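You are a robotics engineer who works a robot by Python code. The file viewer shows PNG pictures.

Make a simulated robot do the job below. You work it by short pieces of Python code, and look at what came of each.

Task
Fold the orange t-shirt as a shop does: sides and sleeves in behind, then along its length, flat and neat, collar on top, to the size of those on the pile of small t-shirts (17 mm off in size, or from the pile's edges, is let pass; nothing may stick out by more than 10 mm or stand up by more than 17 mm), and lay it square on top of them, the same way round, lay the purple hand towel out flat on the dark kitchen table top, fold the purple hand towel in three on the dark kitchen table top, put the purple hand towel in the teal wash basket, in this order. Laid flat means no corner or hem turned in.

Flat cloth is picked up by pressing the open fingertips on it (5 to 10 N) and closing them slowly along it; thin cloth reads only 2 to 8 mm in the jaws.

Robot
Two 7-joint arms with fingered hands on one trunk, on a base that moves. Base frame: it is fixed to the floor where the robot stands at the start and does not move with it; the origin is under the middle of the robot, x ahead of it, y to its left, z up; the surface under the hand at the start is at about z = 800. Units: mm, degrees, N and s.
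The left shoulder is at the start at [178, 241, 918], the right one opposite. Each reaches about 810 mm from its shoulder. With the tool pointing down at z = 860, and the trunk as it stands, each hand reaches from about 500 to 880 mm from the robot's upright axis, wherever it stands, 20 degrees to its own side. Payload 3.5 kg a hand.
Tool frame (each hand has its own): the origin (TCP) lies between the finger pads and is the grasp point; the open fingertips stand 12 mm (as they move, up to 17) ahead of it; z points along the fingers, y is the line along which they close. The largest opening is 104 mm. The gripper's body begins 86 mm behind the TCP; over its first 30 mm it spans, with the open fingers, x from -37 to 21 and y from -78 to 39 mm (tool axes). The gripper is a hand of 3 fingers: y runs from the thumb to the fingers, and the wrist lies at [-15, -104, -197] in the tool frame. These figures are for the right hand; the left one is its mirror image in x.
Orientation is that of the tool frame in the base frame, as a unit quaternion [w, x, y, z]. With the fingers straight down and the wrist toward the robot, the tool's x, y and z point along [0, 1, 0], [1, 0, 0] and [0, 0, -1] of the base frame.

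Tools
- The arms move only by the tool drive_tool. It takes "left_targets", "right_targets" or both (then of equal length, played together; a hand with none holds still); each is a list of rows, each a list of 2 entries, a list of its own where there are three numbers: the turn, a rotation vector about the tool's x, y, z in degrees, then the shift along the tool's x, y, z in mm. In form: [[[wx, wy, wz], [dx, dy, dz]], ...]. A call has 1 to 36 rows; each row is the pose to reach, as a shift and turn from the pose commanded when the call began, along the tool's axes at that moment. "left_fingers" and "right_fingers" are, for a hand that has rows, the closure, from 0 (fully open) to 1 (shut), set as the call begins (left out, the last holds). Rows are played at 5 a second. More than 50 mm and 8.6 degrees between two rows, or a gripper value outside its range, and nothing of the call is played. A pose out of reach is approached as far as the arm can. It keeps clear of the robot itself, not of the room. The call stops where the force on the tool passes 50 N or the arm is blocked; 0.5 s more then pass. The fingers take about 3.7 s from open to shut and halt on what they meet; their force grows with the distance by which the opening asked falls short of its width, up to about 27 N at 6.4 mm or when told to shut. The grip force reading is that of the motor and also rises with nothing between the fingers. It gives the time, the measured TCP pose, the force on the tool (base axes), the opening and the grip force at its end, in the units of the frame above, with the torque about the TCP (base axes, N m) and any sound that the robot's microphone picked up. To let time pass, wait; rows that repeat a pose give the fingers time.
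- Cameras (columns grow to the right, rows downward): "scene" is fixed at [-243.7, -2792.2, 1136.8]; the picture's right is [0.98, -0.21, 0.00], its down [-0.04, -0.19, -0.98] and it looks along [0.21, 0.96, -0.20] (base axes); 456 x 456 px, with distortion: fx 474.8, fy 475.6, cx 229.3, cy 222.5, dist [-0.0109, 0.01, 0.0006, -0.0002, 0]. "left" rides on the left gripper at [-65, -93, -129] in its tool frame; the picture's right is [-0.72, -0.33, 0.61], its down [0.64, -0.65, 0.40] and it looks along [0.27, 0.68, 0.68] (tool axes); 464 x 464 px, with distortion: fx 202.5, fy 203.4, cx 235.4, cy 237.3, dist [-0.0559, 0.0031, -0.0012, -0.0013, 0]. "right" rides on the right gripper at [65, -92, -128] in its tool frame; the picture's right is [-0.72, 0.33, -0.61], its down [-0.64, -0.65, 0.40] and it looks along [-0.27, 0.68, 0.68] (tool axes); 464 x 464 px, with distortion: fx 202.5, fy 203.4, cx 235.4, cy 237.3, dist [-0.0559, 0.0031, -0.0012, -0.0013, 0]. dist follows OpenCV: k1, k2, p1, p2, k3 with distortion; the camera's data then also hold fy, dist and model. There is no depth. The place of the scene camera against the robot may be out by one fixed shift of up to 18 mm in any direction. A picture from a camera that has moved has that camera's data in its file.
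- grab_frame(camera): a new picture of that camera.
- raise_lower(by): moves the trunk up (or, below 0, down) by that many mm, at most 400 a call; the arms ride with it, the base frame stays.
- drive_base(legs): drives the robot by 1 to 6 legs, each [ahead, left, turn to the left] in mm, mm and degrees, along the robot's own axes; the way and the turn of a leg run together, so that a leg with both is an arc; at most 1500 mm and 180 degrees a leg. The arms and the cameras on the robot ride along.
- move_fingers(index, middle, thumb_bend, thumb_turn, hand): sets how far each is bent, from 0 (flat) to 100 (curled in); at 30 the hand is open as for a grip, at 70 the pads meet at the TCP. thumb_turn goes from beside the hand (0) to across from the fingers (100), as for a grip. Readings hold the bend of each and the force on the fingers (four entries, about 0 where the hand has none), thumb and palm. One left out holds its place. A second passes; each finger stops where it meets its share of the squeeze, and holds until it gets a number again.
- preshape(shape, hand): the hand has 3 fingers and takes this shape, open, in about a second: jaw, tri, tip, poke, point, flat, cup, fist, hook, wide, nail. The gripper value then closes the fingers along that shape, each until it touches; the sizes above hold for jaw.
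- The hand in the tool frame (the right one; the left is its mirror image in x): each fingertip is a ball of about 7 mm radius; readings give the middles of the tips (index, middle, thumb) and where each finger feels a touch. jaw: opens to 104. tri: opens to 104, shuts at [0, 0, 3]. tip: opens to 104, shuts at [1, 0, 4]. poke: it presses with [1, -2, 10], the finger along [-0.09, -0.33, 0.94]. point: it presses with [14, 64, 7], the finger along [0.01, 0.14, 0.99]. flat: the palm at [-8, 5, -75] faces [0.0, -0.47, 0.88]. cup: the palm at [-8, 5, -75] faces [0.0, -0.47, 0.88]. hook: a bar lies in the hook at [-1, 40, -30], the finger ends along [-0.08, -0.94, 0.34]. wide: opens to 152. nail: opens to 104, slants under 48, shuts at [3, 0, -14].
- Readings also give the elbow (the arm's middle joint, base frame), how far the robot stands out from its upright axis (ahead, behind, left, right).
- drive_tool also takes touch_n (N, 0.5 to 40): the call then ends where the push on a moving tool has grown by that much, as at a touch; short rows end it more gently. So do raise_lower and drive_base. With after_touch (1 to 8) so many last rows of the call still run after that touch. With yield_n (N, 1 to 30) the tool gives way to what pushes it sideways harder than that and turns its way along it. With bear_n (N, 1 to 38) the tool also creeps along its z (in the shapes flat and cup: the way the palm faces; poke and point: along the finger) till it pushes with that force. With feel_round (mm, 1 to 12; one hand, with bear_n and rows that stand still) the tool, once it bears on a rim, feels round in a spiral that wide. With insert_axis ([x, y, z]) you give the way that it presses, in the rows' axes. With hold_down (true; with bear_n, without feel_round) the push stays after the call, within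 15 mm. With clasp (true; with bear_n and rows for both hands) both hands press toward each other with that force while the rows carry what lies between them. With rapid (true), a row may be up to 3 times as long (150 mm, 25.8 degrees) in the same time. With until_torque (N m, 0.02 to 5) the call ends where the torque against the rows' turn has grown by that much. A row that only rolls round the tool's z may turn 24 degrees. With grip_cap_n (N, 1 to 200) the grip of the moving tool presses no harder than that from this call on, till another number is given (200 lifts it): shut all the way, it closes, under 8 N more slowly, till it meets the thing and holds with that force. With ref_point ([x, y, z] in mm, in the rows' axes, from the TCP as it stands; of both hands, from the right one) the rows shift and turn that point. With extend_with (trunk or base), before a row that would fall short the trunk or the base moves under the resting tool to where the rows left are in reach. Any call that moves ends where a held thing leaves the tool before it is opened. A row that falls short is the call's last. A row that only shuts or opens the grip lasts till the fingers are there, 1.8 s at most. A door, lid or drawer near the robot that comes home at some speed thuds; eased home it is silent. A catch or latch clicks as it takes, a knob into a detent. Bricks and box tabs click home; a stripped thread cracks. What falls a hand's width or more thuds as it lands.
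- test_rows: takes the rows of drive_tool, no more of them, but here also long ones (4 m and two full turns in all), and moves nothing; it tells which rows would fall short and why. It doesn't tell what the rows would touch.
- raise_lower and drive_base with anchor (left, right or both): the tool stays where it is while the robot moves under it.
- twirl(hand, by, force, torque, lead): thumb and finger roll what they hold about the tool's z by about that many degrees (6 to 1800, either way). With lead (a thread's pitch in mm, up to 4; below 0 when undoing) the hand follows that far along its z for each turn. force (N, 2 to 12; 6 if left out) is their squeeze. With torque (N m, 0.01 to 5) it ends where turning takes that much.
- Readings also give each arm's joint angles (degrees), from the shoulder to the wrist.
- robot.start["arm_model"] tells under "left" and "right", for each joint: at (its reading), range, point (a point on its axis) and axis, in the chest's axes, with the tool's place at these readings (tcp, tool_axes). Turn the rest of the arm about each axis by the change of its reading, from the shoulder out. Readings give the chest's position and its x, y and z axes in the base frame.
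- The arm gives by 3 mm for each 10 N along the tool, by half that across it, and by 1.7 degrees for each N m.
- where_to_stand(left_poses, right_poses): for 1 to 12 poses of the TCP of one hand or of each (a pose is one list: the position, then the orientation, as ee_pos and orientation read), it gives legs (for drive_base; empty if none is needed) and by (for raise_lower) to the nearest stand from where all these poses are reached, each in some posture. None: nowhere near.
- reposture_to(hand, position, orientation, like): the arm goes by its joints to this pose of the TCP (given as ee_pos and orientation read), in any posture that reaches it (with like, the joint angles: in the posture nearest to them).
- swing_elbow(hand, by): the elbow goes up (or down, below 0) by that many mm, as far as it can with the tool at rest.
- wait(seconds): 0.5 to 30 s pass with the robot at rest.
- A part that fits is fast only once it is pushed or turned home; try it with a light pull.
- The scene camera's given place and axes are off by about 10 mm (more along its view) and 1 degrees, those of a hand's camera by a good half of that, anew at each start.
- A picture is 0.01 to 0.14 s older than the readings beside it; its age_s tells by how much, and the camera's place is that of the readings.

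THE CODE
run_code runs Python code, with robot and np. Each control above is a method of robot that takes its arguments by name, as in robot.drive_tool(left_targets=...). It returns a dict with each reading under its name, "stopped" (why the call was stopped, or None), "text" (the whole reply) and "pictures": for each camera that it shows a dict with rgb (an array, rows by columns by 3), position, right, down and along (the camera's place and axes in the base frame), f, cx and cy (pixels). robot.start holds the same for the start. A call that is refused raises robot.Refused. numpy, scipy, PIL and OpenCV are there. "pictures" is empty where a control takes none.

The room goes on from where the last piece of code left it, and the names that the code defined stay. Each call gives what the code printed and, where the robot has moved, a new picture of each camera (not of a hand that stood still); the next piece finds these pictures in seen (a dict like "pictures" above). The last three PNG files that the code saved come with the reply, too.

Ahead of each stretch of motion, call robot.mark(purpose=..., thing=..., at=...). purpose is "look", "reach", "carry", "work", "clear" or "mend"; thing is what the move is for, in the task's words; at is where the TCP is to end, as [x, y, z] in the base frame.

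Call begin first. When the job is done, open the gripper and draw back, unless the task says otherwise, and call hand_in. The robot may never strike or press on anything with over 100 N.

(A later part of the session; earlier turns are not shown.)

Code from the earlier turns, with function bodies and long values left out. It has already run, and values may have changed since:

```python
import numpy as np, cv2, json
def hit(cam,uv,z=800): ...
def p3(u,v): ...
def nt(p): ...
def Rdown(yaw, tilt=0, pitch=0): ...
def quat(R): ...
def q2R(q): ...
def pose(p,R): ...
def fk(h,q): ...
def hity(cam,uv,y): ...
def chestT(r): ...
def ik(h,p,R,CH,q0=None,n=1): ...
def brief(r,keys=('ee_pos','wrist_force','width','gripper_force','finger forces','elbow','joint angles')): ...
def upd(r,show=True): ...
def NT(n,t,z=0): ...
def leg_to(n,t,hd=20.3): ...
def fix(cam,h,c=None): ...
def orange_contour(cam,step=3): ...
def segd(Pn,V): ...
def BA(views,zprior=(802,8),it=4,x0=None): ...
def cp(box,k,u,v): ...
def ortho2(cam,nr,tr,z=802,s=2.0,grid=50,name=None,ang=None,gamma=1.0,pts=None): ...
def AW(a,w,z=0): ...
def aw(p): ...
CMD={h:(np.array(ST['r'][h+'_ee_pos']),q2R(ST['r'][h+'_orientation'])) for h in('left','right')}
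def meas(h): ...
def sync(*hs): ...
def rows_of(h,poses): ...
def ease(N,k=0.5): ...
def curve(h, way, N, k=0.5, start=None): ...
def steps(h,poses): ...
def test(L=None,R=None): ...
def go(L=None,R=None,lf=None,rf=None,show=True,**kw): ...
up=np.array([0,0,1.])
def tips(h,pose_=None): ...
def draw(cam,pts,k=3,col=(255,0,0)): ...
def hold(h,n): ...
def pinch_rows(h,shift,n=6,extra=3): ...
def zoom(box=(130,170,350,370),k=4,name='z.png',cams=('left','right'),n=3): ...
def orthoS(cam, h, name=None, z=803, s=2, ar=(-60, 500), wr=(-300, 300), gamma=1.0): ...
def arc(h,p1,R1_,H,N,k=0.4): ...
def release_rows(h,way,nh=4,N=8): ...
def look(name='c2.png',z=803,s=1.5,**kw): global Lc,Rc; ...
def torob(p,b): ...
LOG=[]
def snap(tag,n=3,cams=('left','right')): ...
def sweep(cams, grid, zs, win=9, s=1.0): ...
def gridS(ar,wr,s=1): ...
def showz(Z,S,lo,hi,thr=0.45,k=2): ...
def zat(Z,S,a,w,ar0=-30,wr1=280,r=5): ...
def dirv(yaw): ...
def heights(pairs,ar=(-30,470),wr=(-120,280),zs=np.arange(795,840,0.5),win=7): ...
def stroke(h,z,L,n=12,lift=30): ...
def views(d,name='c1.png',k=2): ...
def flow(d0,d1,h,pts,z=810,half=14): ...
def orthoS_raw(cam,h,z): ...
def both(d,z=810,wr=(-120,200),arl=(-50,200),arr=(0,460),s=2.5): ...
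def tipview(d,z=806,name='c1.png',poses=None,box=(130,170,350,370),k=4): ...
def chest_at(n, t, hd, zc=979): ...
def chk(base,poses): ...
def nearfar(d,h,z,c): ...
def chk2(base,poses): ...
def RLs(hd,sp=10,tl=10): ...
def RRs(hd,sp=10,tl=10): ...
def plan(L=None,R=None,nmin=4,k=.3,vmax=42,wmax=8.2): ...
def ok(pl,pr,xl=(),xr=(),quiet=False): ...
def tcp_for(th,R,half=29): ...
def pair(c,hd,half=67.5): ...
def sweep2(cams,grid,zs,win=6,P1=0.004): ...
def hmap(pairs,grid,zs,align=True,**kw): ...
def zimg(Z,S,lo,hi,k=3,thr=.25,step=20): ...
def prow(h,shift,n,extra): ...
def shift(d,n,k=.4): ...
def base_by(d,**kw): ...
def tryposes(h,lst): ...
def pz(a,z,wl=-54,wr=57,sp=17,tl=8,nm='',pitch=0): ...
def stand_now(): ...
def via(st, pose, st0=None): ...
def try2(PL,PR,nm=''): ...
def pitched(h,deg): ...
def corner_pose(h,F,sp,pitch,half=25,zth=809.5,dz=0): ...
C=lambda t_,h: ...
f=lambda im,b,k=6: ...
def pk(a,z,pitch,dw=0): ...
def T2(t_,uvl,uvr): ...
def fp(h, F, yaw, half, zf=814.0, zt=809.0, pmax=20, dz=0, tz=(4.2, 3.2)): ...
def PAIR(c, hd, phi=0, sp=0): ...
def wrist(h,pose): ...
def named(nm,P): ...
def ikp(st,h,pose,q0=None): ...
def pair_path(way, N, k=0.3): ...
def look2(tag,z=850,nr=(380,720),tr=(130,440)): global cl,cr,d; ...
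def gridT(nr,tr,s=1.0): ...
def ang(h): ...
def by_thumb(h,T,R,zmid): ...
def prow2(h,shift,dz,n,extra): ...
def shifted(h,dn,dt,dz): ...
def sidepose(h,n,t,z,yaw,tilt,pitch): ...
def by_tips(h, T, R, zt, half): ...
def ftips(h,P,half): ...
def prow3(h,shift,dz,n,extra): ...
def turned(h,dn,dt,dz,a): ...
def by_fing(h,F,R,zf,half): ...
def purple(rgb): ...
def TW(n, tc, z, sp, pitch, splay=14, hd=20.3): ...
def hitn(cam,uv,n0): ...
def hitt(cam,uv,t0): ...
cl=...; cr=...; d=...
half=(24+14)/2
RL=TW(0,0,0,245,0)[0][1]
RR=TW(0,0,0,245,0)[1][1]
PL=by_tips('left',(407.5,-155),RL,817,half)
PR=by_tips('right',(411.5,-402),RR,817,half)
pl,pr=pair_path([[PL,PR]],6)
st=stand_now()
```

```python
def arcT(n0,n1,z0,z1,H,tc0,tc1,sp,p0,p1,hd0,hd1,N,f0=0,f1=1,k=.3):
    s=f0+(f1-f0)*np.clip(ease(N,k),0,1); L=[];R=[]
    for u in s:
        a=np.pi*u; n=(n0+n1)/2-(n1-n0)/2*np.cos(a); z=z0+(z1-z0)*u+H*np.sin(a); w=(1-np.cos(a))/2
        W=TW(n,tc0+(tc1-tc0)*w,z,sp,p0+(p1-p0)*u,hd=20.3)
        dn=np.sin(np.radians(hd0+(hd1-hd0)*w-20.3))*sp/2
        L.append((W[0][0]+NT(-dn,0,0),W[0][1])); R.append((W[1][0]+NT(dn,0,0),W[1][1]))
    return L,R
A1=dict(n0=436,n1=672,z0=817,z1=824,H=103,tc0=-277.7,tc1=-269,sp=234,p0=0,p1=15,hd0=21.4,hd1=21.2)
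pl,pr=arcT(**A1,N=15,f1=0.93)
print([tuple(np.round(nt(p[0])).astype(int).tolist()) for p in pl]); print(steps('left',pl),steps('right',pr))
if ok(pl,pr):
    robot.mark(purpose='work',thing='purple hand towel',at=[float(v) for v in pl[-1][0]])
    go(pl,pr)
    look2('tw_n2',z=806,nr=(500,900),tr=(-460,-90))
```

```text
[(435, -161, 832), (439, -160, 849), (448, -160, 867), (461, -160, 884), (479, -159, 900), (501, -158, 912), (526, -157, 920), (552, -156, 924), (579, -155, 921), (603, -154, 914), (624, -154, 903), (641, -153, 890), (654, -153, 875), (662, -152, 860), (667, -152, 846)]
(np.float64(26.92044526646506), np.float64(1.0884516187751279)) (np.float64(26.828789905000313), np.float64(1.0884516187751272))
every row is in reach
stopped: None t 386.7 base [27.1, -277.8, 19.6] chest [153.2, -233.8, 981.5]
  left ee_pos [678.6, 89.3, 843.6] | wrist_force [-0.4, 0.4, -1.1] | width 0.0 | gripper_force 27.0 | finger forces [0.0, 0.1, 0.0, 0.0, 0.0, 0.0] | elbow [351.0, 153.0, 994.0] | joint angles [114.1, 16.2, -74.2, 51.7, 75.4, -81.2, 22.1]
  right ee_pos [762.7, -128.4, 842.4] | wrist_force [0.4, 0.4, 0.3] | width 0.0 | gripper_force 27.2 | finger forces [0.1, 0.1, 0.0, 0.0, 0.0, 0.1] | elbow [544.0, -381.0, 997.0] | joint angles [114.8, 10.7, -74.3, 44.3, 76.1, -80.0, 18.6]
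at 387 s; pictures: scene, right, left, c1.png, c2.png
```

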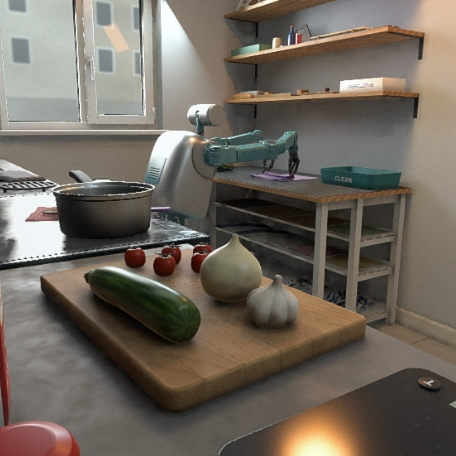

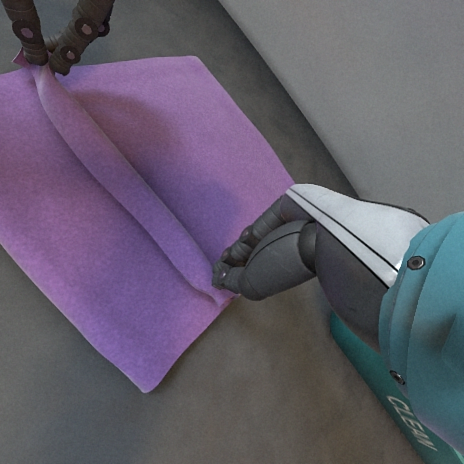

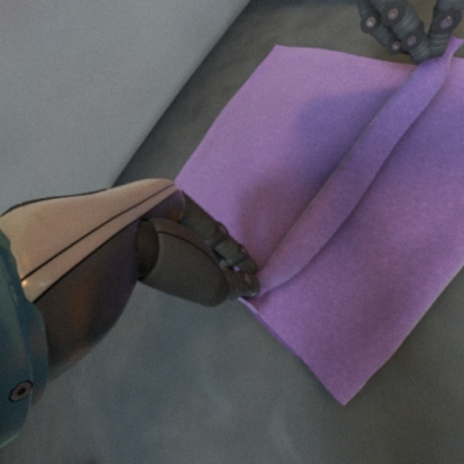

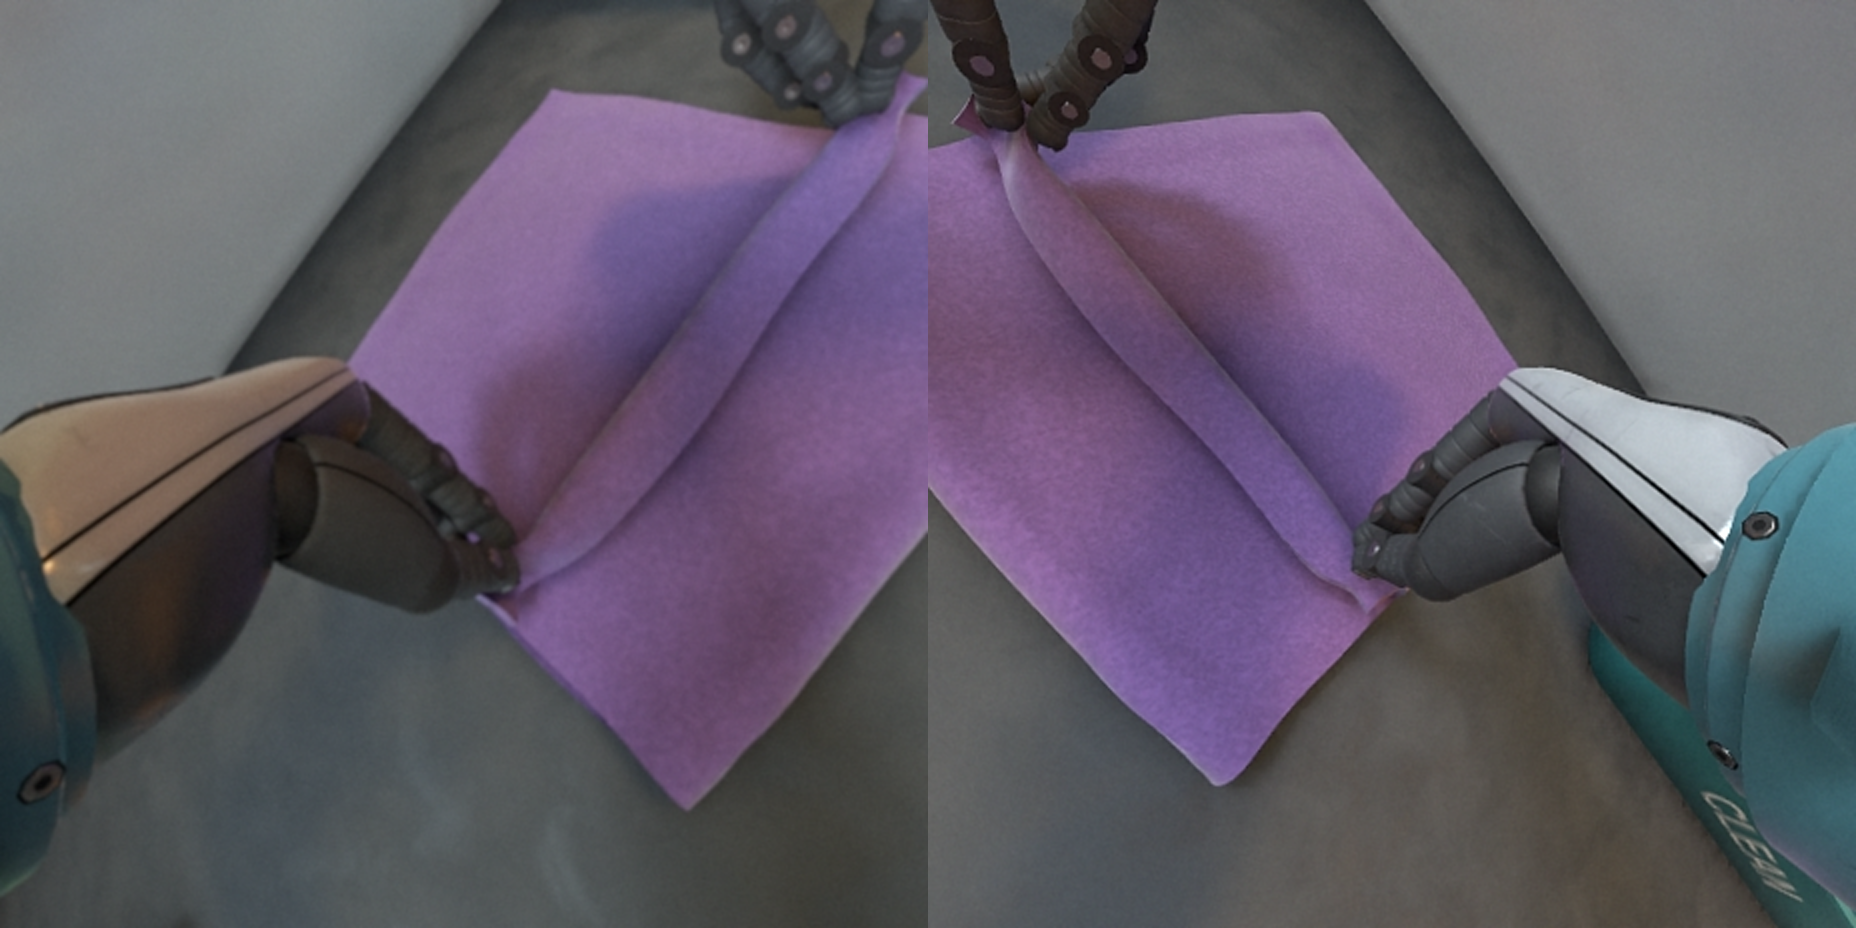

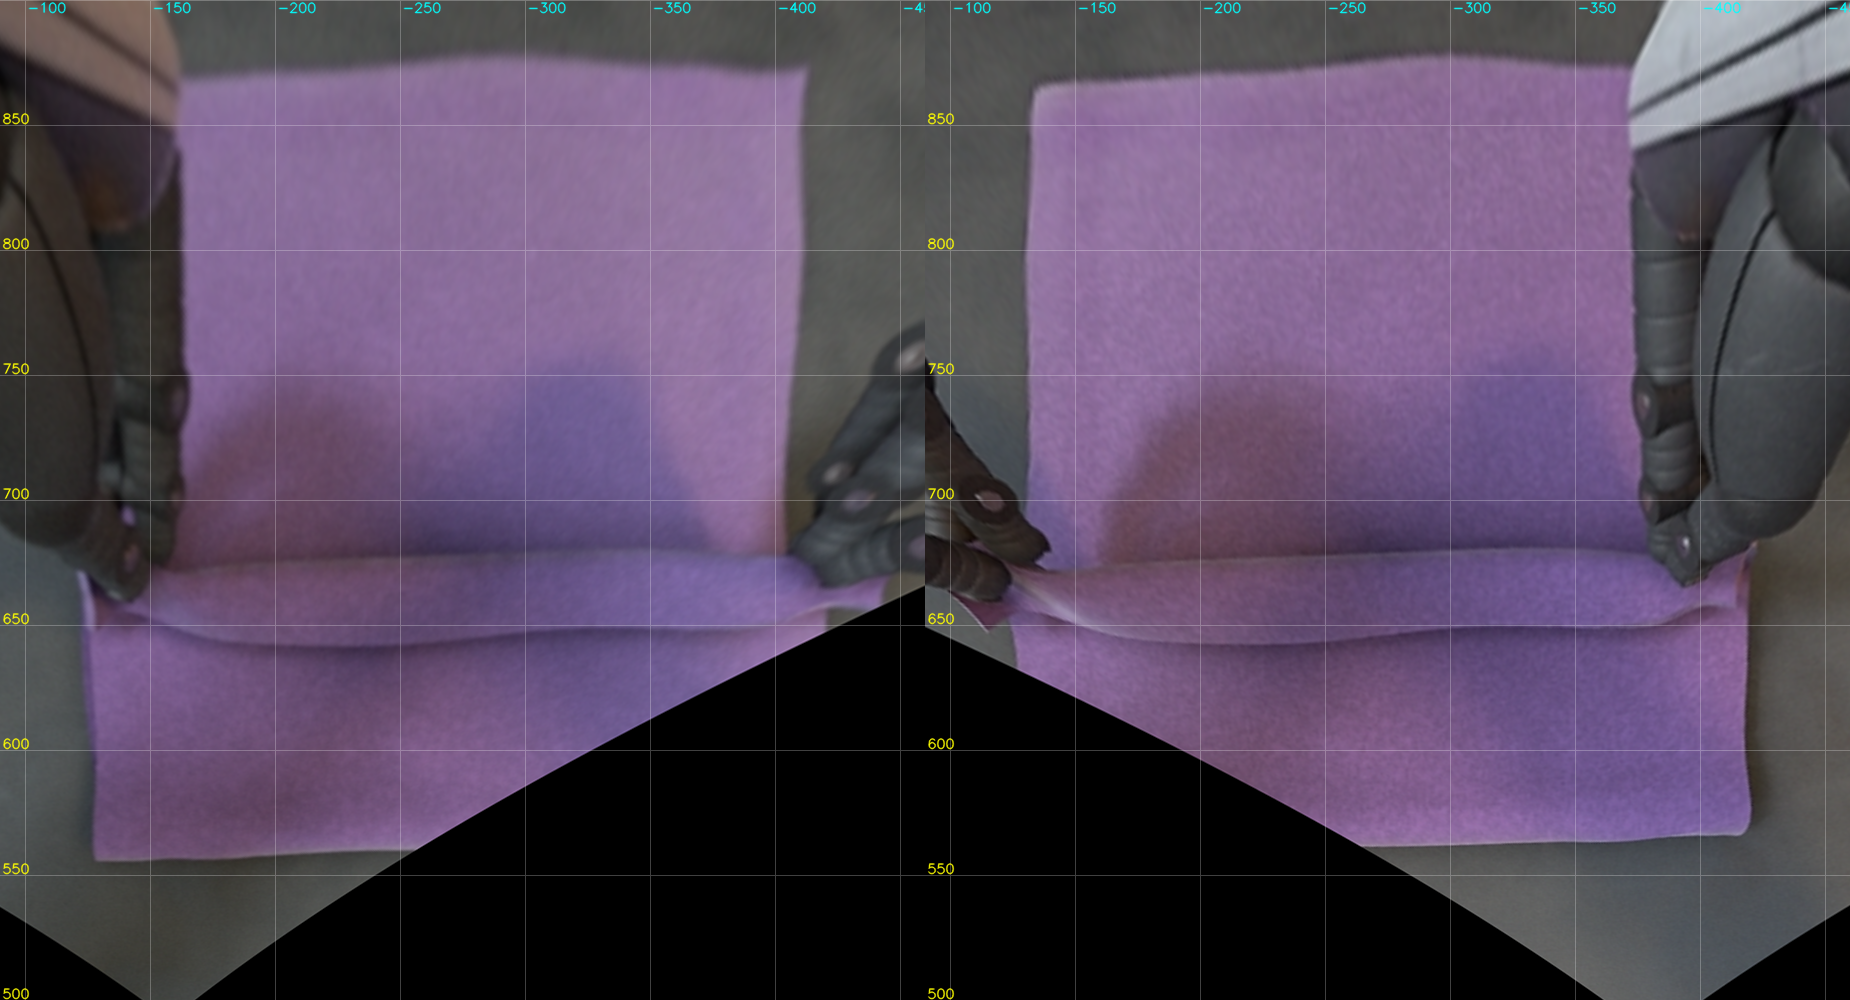

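```python
def hz(cam,uv,z): return np.round(nt(np.ravel(hit(cam,uv,z))[:3]),1)
for z in(801,803):
    print(z,'far right',hz(cl,(276.5,45),z),'far left',hz(cr,(196.5,56),z))
for z in(804,808):
    print(z,'fold L',hz(cl,(344,404),z),'fold R',hz(cr,(146,392.5),z))
for tag in('tw_flat1','tw_flat2','tw_n0'):
    dd=[x for x in LOG if x['tag']==tag][-1]
    c1=fix(dd['left'],'left'); c2=fix(dd['right'],'right')
    uv={'tw_flat1':((260.5,94.5),(209,98)),'tw_flat2':((225.5,98.5),(236,91.5)),'tw_n0':((213.5,79.5),(250,78))}[tag]
    print(tag,hz(c1,uv[0],801),hz(c2,uv[1],801))
dd=[x for x in LOG if x['tag']=='tw_after'][-1]
print(hz(fix(dd['left'],'left'),(236.5,367),801),hz(fix(dd['right'],'right'),(242,357),801))
print({h:np.round(nt(meas(h)[0]),1) for h in CMD})
```

```text
801 far right [ 876.4 -416.7  801. ] far left [ 872.2 -129.   801. ]
803 far right [ 873.4 -414.3  803. ] far left [ 869.5 -131.2  803. ]
804 fold L [ 555.6 -128.4  804. ] fold R [ 567.2 -418.6  804. ]
808 fold L [ 556.5 -129.7  808. ] fold R [ 567.8 -417.2  808. ]
tw_flat1 [ 889.8 -413.6  801. ] [ 884.3 -132.2  801. ]
tw_flat2 [ 889.4 -413.1  801. ] [ 881.9 -131.8  801. ]
tw_n0 [ 895.8 -416.9  801. ] [ 885.4 -128.7  801. ]
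[ 883.7 -129.8  801. ] [ 890.4 -415.7  801. ]
{'left': array([ 667.4, -151.7,  843.6]), 'right': array([ 670.8, -385. ,  842.4])}
at 387 s; pictures: none, as the robot has not moved
```

```python
def TW2(n,tc,z,sp,pitch,dn=2.2):
    W=TW(n,tc,z,sp,pitch); return [(W[0][0]+NT(-dn,0,0),W[0][1]),(W[1][0]+NT(dn,0,0),W[1][1])]
back=[TW2(643,-270,889,234,12),TW2(603,-271,915,234,9),TW2(562,-273,919,234,6),TW2(528,-274,905,234,4)]
pl,pr=pair_path(back,8)
sv=dict(CMD); CMD['left'],CMD['right']=pl[-1],pr[-1]
fw=[TW2(556,-274,904,234,6),TW2(592,-273,895,234,9),TW2(625,-272,870,234,12),TW2(646,-271,840,234,14)]
ql,qr=pair_path(fw,9); CMD.update(sv)
pl+=ql; pr+=qr
print([tuple(np.round(nt(p[0])).astype(int).tolist()) for p in pl]); print(steps('left',pl),steps('right',pr))
if ok(pl,pr):
    robot.mark(purpose='mend',thing='purple hand towel',at=[float(v) for v in pl[-1][0]])
    go(pl,pr)
    look2('tw_n3',z=803,nr=(500,900),tr=(-460,-90))
```

```text
[(660, -152, 863), (648, -153, 880), (632, -153, 897), (610, -154, 912), (586, -155, 917), (562, -156, 919), (542, -157, 914), (526, -157, 905), (538, -157, 905), (553, -157, 904), (570, -157, 901), (587, -156, 896), (603, -156, 887), (618, -155, 875), (629, -155, 863), (637, -154, 851), (644, -154, 840)]
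(np.float64(26.622598426252573), np.float64(1.7582363347710381)) (np.float64(26.66761611989602), np.float64(1.7582363347710375))
every row is in reach
stopped: None t 390.6 base [27.1, -277.8, 19.6] chest [153.5, -233.8, 980.9]
  left ee_pos [657.6, 79.0, 837.0] | wrist_force [-0.7, -0.1, -1.4] | width 0.0 | gripper_force 26.8 | finger forces [0.0, 0.1, 0.1, 0.0, 0.0, 0.0] | elbow [337.0, 175.0, 991.0] | joint angles [114.0, 21.3, -77.0, 63.2, 76.8, -81.1, 29.2]
  right ee_pos [742.7, -138.4, 836.5] | wrist_force [0.1, 0.4, 0.5] | width 0.0 | gripper_force 26.9 | finger forces [0.1, 0.0, 0.0, 0.0, 0.0, 0.0] | elbow [551.0, -414.0, 994.0] | joint angles [114.5, 17.1, -77.6, 57.6, 77.9, -79.9, 26.1]
at 391 s; pictures: scene, right, left, c1.png, c2.png
```

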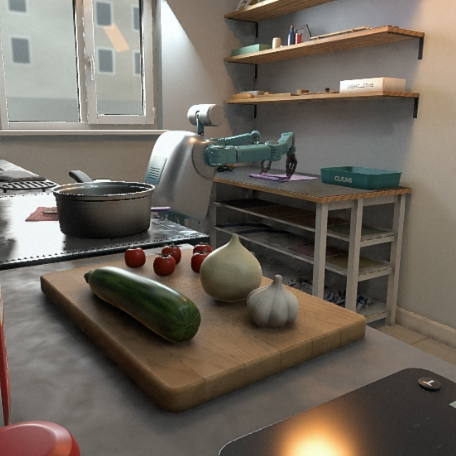

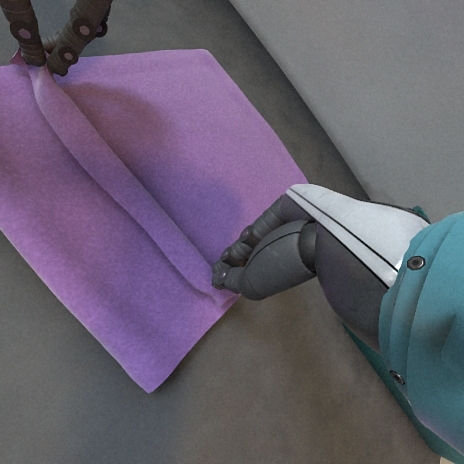

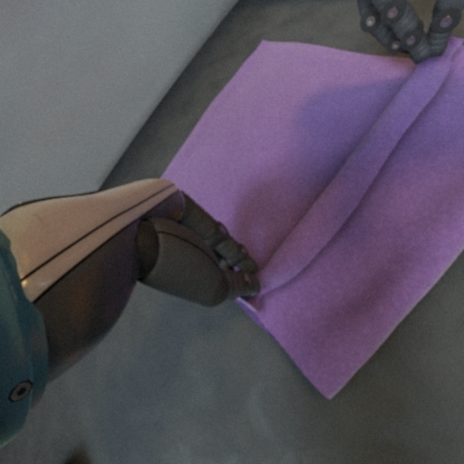

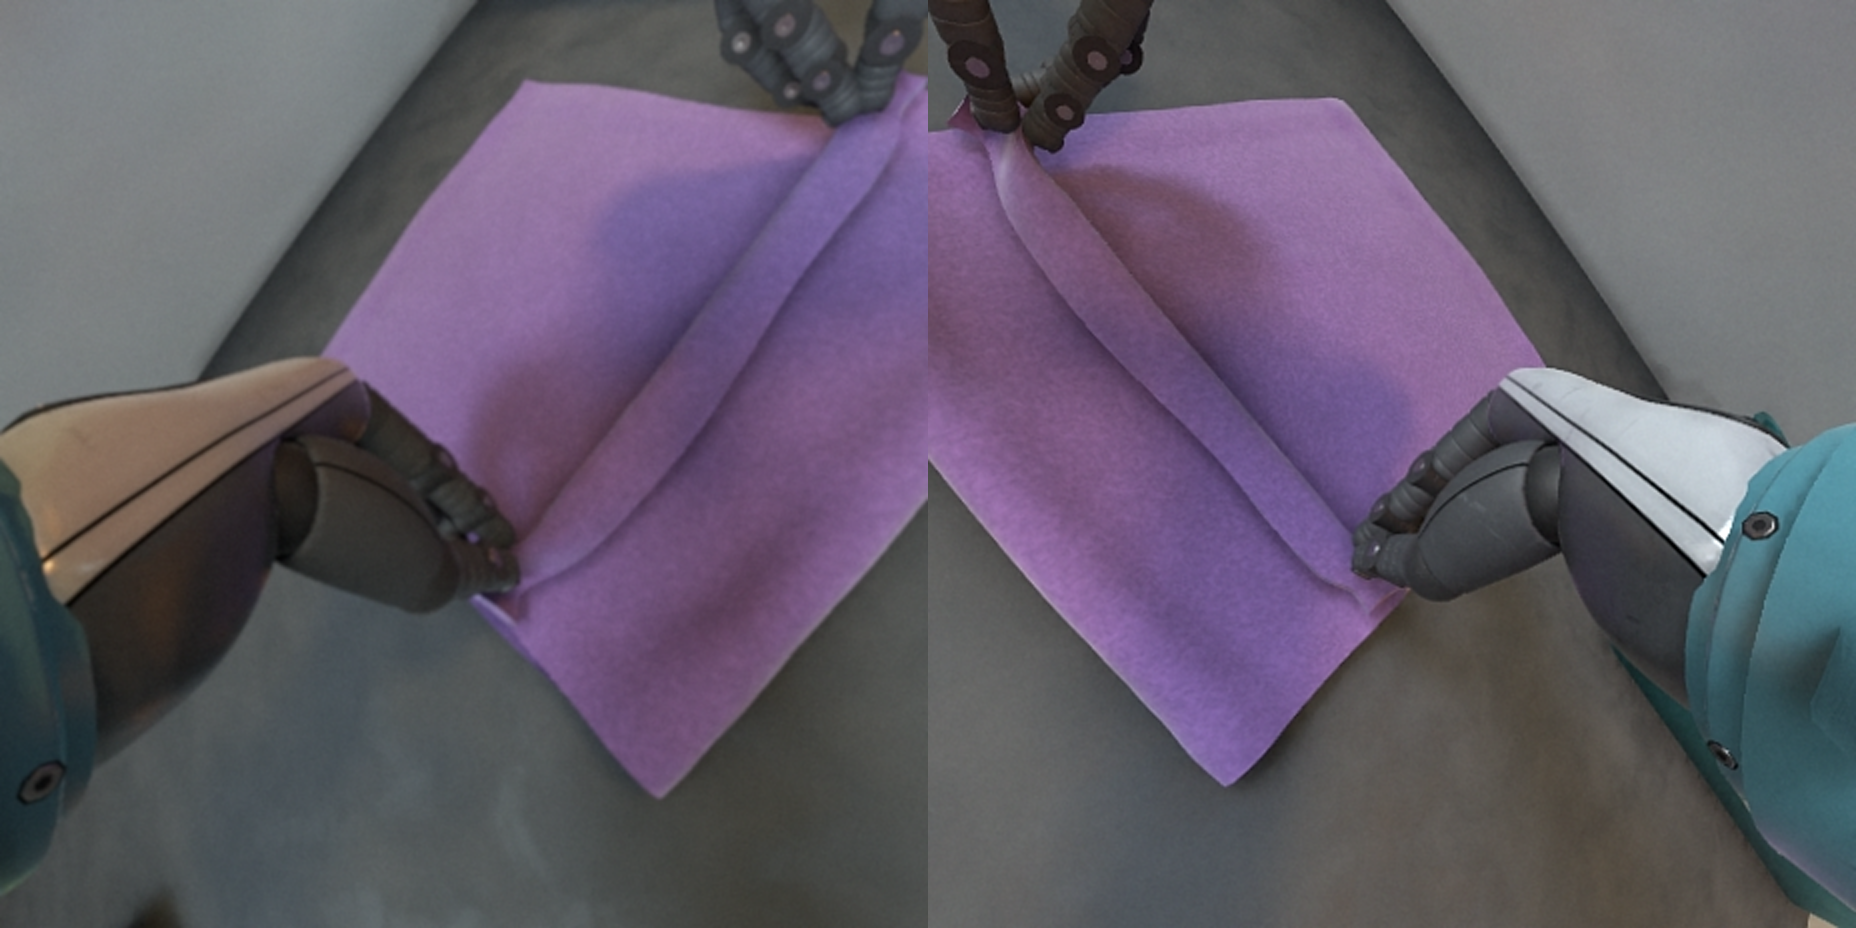

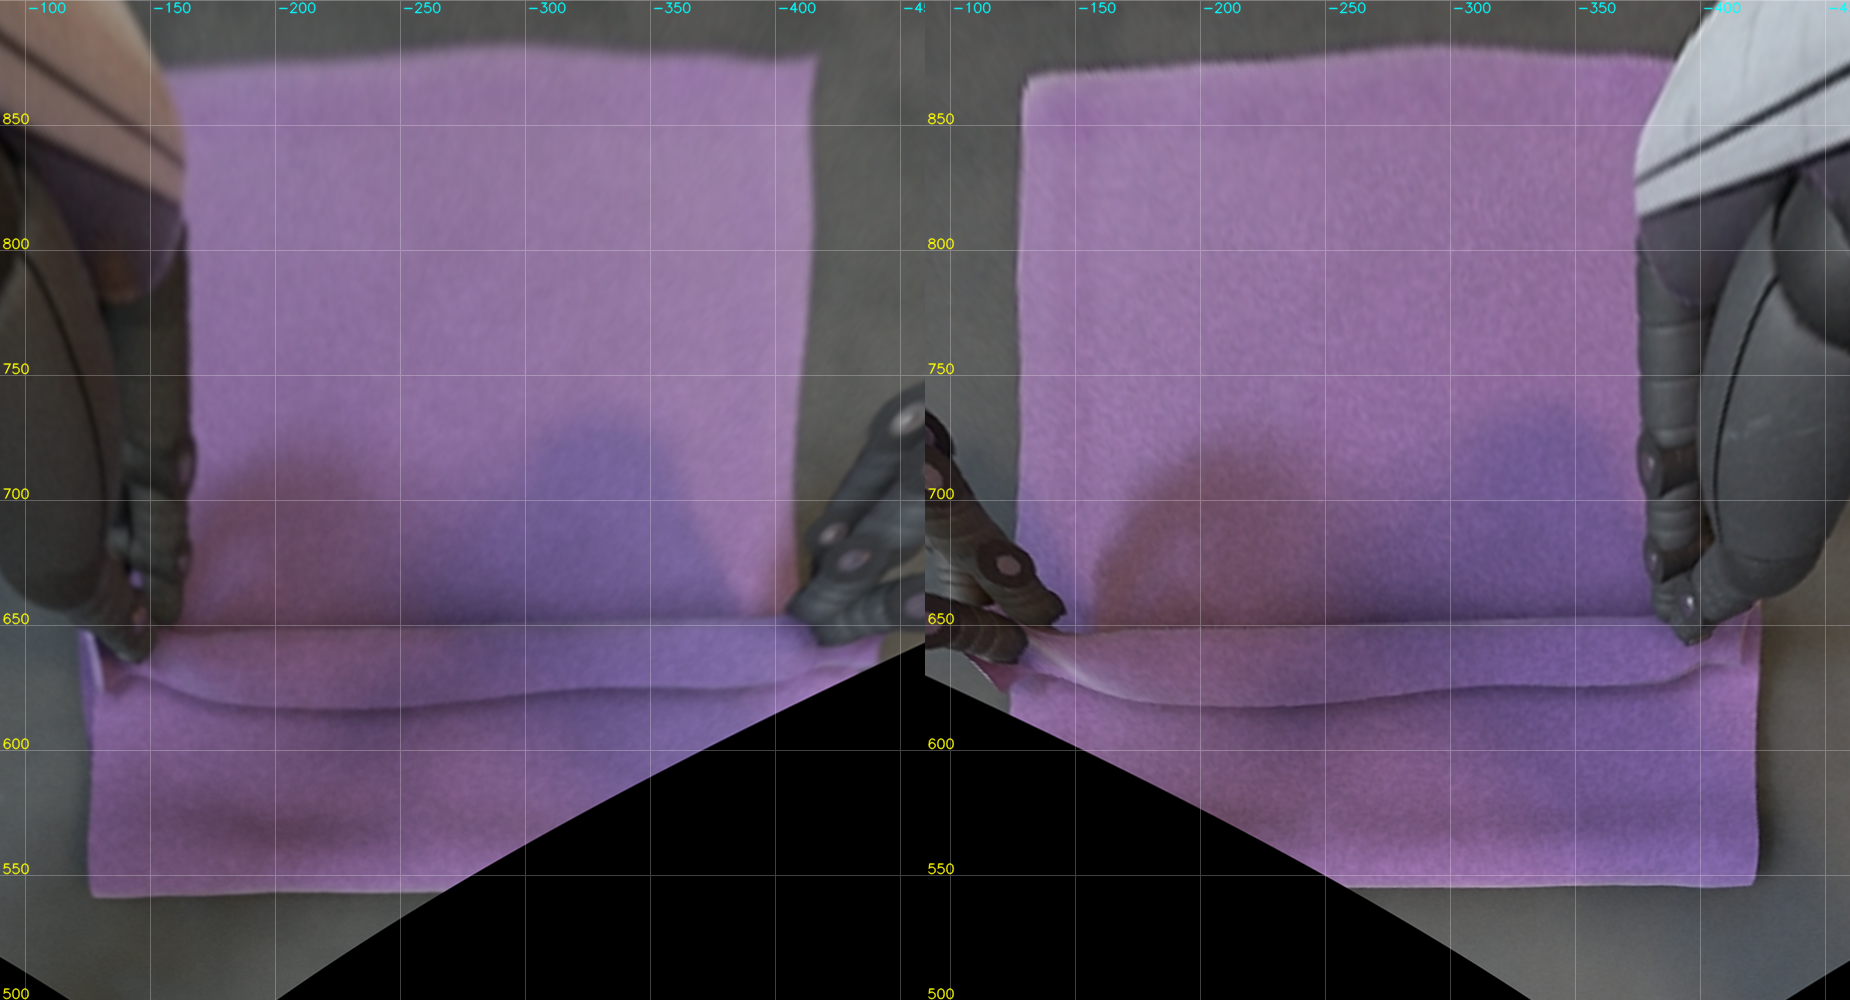

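```python
pl,pr=pair_path([TW2(655,-271,825,234,12)],3)
robot.mark(purpose='work',thing='purple hand towel',at=[float(v) for v in pl[-1][0]])
go(pl,pr,show=False)
half=(42+14)/2
RL=TW(0,0,0,245,-12)[0][1]; RR=TW(0,0,0,245,-12)[1][1]
PL=by_tips('left',(604,-176),RL,829,half); PR=by_tips('right',(609,-368),RR,829,half)
print(np.round(nt(PL[0])),np.round(nt(PR[0])))
w0=TW2(655,-271,828,234,11); w1=TW2(652,-271,852,228,4); w2=TW2(640,-271.5,855,200,-6)
a,b=pair_path([w0],5)
sv=dict(CMD); CMD['left'],CMD['right']=a[-1],b[-1]
ql,qr=pair_path([w1,w2,[PL,PR]],8); CMD.update(sv)
pl=a+ql; pr=b+qr
if ok(pl,pr):
    robot.mark(purpose='clear',thing='purple hand towel',at=[float(v) for v in PL[0]])
    go(pl,pr,lf=0.6,rf=0.6)
    look2('tw_n4',z=808,nr=(500,900),tr=(-460,-90))
    print(np.round(nt(tips('left')),1),np.round(nt(tips('right')),1))
```

```text
[ 630. -182.  838.] [ 635. -360.  838.]
every row is in reach
stopped: None t 394.9 base [27.1, -277.8, 19.6] chest [153.5, -233.8, 981.2]
  left ee_pos [654.7, 47.7, 835.6] | wrist_force [0.5, 0.5, 1.3] | width 43.6 | gripper_force 0.1 | finger forces [0.0, 0.1, 0.0, 0.0, 0.0, 0.1] | elbow [302.0, 217.0, 970.0] | joint angles [110.2, 31.7, -81.5, 97.8, 48.3, -70.8, 56.2]
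  right ee_pos [719.9, -117.8, 834.3] | wrist_force [0.2, 0.3, -0.1] | width 42.0 | gripper_force 0.1 | finger forces [0.1, 0.0, 0.0, 0.0, 0.0, 0.0] | elbow [553.0, -475.0, 974.0] | joint angles [111.0, 28.9, -82.6, 94.3, 49.7, -68.7, 54.8]
[[ 655.8 -195.   837.4]
 [ 660.8 -178.4  839.9]
 [ 602.5 -175.2  826.4]] [[ 660.4 -348.   835.8]
 [ 664.7 -363.8  836.3]
 [ 606.7 -367.8  825.5]]
at 395 s; pictures: scene, right, left, c1.png, c2.png
```

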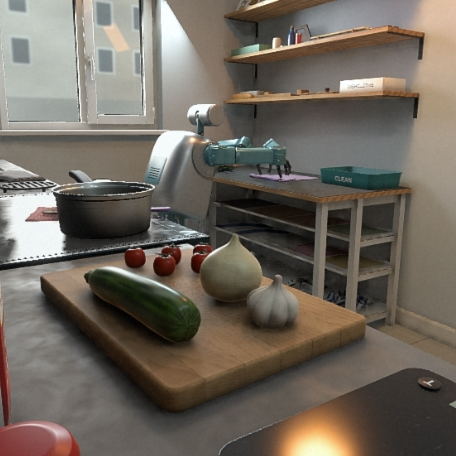

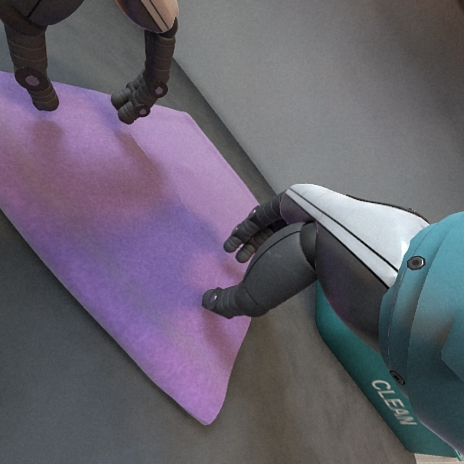

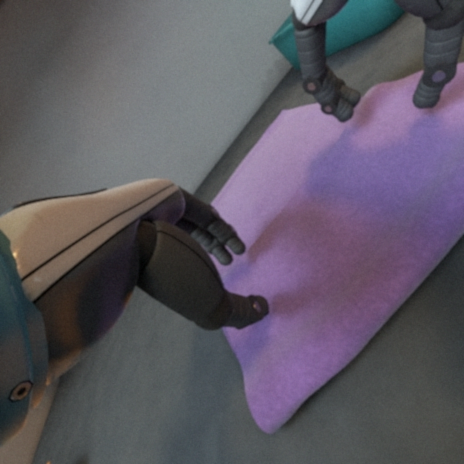

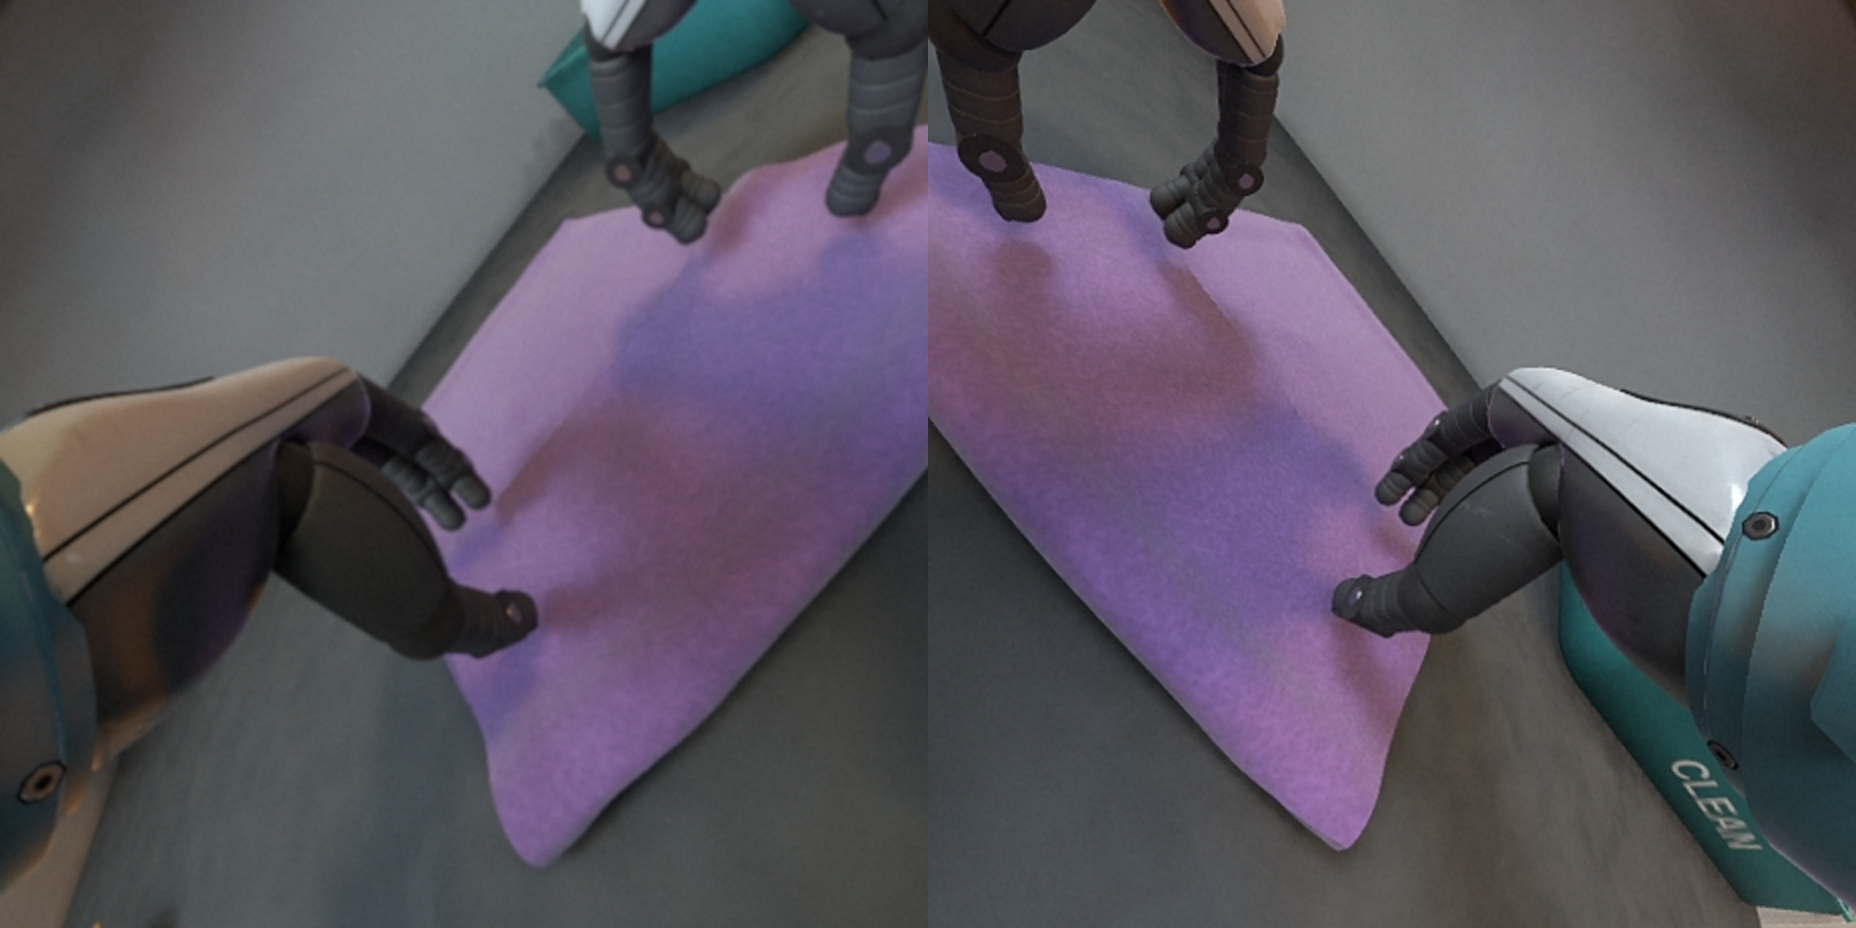

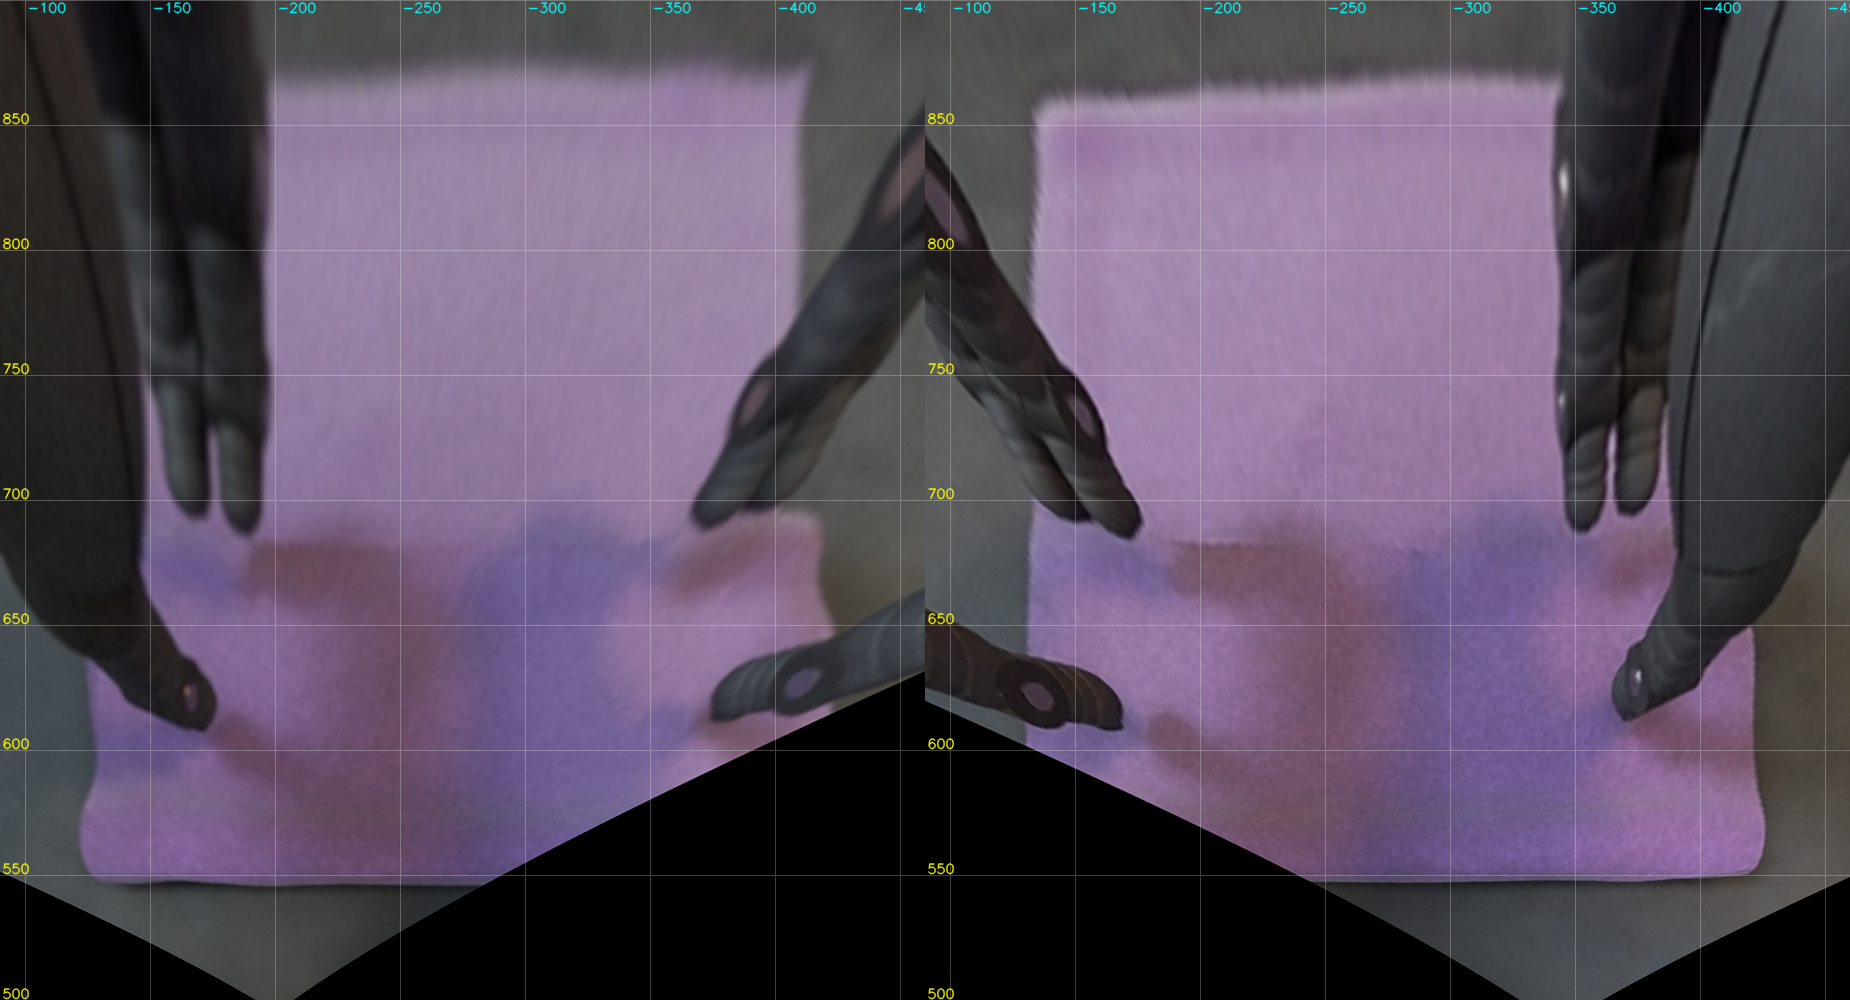

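```python
G=gridT((530,720),(-430,-120),1.0); zs=np.arange(795,835,1.0)
o=hmap([(d,'left'),(d,'right')],G,zs)
print(type(o),[np.shape(x) for x in o])
Z,S=o[0],o[1]
ns=np.arange(720,530,-1.0)
for t0 in(-230,-270,-310):
    c=int(-120-t0)
    print(t0,[(int(ns[i]),int(np.nanmedian(Z[i-2:i+3,c-15:c+15]))) for i in range(10,180,8)])
```

```text
shift 0; <class 'tuple'> [(190, 310), (190, 310)]
-230 [(710, 799), (702, 800), (694, 810), (686, 815), (678, 816), (670, 821), (662, 826), (654, 806), (646, 806), (638, 805), (630, 805), (622, 805), (614, 805), (606, 805), (598, 805), (590, 807), (582, 826), (574, 818), (566, 807), (558, 814), (550, 815), (542, 817)]
-270 [(710, 801), (702, 800), (694, 801), (686, 806), (678, 806), (670, 807), (662, 806), (654, 806), (646, 806), (638, 805), (630, 805), (622, 806), (614, 805), (606, 805), (598, 806), (590, 806), (582, 807), (574, 810), (566, 815), (558, 815), (550, 815), (542, 828)]
-310 [(710, 801), (702, 801), (694, 804), (686, 801), (678, 809), (670, 808), (662, 807), (654, 806), (646, 806), (638, 806), (630, 806), (622, 806), (614, 806), (606, 806), (598, 806), (590, 807), (582, 808), (574, 810), (566, 816), (558, 816), (550, 816), (542, 816)]
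at 395 s; pictures: none, as the robot has not moved
```

```python
S2=(48,-272,20.3)
for (n,z,p) in[(858,870,0),(858,815,0),(858,815,-3),(745,915,-5),(655,910,-10),(585,829,-15),(585,829,-10),(575,860,-10),(565,815,-10)]:
    W=TW(n,-273,z,238,p)
    o=[ikp(S2,h,W[i],q0=np.array([110,30,-75,80,60,-75,40.])) for i,h in enumerate(('left','right'))]
    print((n,z,p),[float(round(a[0],1)) for a in o],np.round(o[0][1]),np.round(o[1][1]))
W=TW2(850,-273,868,238,-2,dn=3); Wv=[via(S2,w) for w in W]
mid=[(CMD[h][0]+NT(35,0,26),CMD[h][1]) for h in('left','right')]
pl,pr=pair_path([mid,Wv],6)
if ok(pl,pr):
    robot.mark(purpose='reach',thing='purple hand towel',at=[float(v) for v in W[0][0]])
    go(pl,pr,lf=0.77,rf=0.77,show=False)
    r=upd(robot.drive_base(legs=[leg_to(*S2)])); sync(); st=stand_now(); print(st)
    look2('tw_f0',z=801,nr=(660,940),tr=(-460,-90))
    print(np.round(nt(tips('left')),1),np.round(nt(tips('right')),1))
```

```text
(858, 870, 0) [0.0, 0.0] [116.   6. -70.  32.  68. -68.  11.] [116.   7. -70.  33.  68. -68.  11.]
(858, 815, 0) [0.0, 0.0] [110.   9. -72.  39.  66. -64.  15.] [110.  10. -72.  39.  66. -64.  15.]
(858, 815, -3) [0.0, 0.0] [109.  13. -74.  46.  63. -62.  20.] [109.  13. -74.  46.  64. -62.  20.]
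(745, 915, -5) [0.0, 0.0] [116.  30. -71.  88.  64. -81.  42.] [116.  30. -70.  88.  63. -81.  42.]
(655, 910, -10) [0.0, 0.0] [114.  39. -69. 117.  59. -89.  58.] [114.  39. -69. 117.  59. -88.  58.]
(585, 829, -15) [0.0, 0.0] [102.  44. -74. 140.  41. -92.  73.] [102.  45. -74. 140.  41. -92.  73.]
(585, 829, -10) [0.0, 0.0] [104.  44. -74. 137.  48. -91.  72.] [104.  45. -73. 137.  48. -91.  72.]
(575, 860, -10) [0.0, 0.0] [108.  43. -69. 137.  54. -95.  72.] [109.  44. -70. 138.  55. -94.  72.]
(565, 815, -10) [0.0, 0.0] [102.  45. -74. 141.  46. -93.  75.] [102.  45. -74. 141.  46. -93.  75.]
every row is in reach
stopped: None t 398.1 base [137.6, -238.7, 20.1] chest [266.6, -192.6, 981.1]
  left ee_pos [850.0, 149.3, 864.5] | wrist_force [0.2, 0.5, 0.3] | width 24.8 | gripper_force 0.0 | finger forces [0.1, 0.1, 0.0, 0.0, 0.0, 0.1] | elbow [466.0, 183.0, 998.0] | joint angles [115.0, 13.5, -75.1, 47.2, 68.0, -66.7, 20.2]
  right ee_pos [936.9, -71.1, 863.7] | wrist_force [0.4, 0.4, -0.6] | width 22.0 | gripper_force 0.1 | finger forces [0.0, 0.0, 0.0, 0.0, 0.0, 0.0] | elbow [659.0, -339.0, 1000.0] | joint angles [115.6, 11.3, -75.7, 42.6, 69.7, -65.7, 17.6]
(np.float64(46.23997737206093), np.float64(-271.61243434833995), 20.1)
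[[ 865.9 -165.2  860.6]
 [ 869.8 -148.6  861.5]
 [ 829.6 -150.3  860.7]] [[ 870.7 -381.1  860.1]
 [ 875.4 -397.9  860.6]
 [ 834.9 -396.4  860.5]]
at 398 s; pictures: scene, right, left, c1.png, c2.png
```

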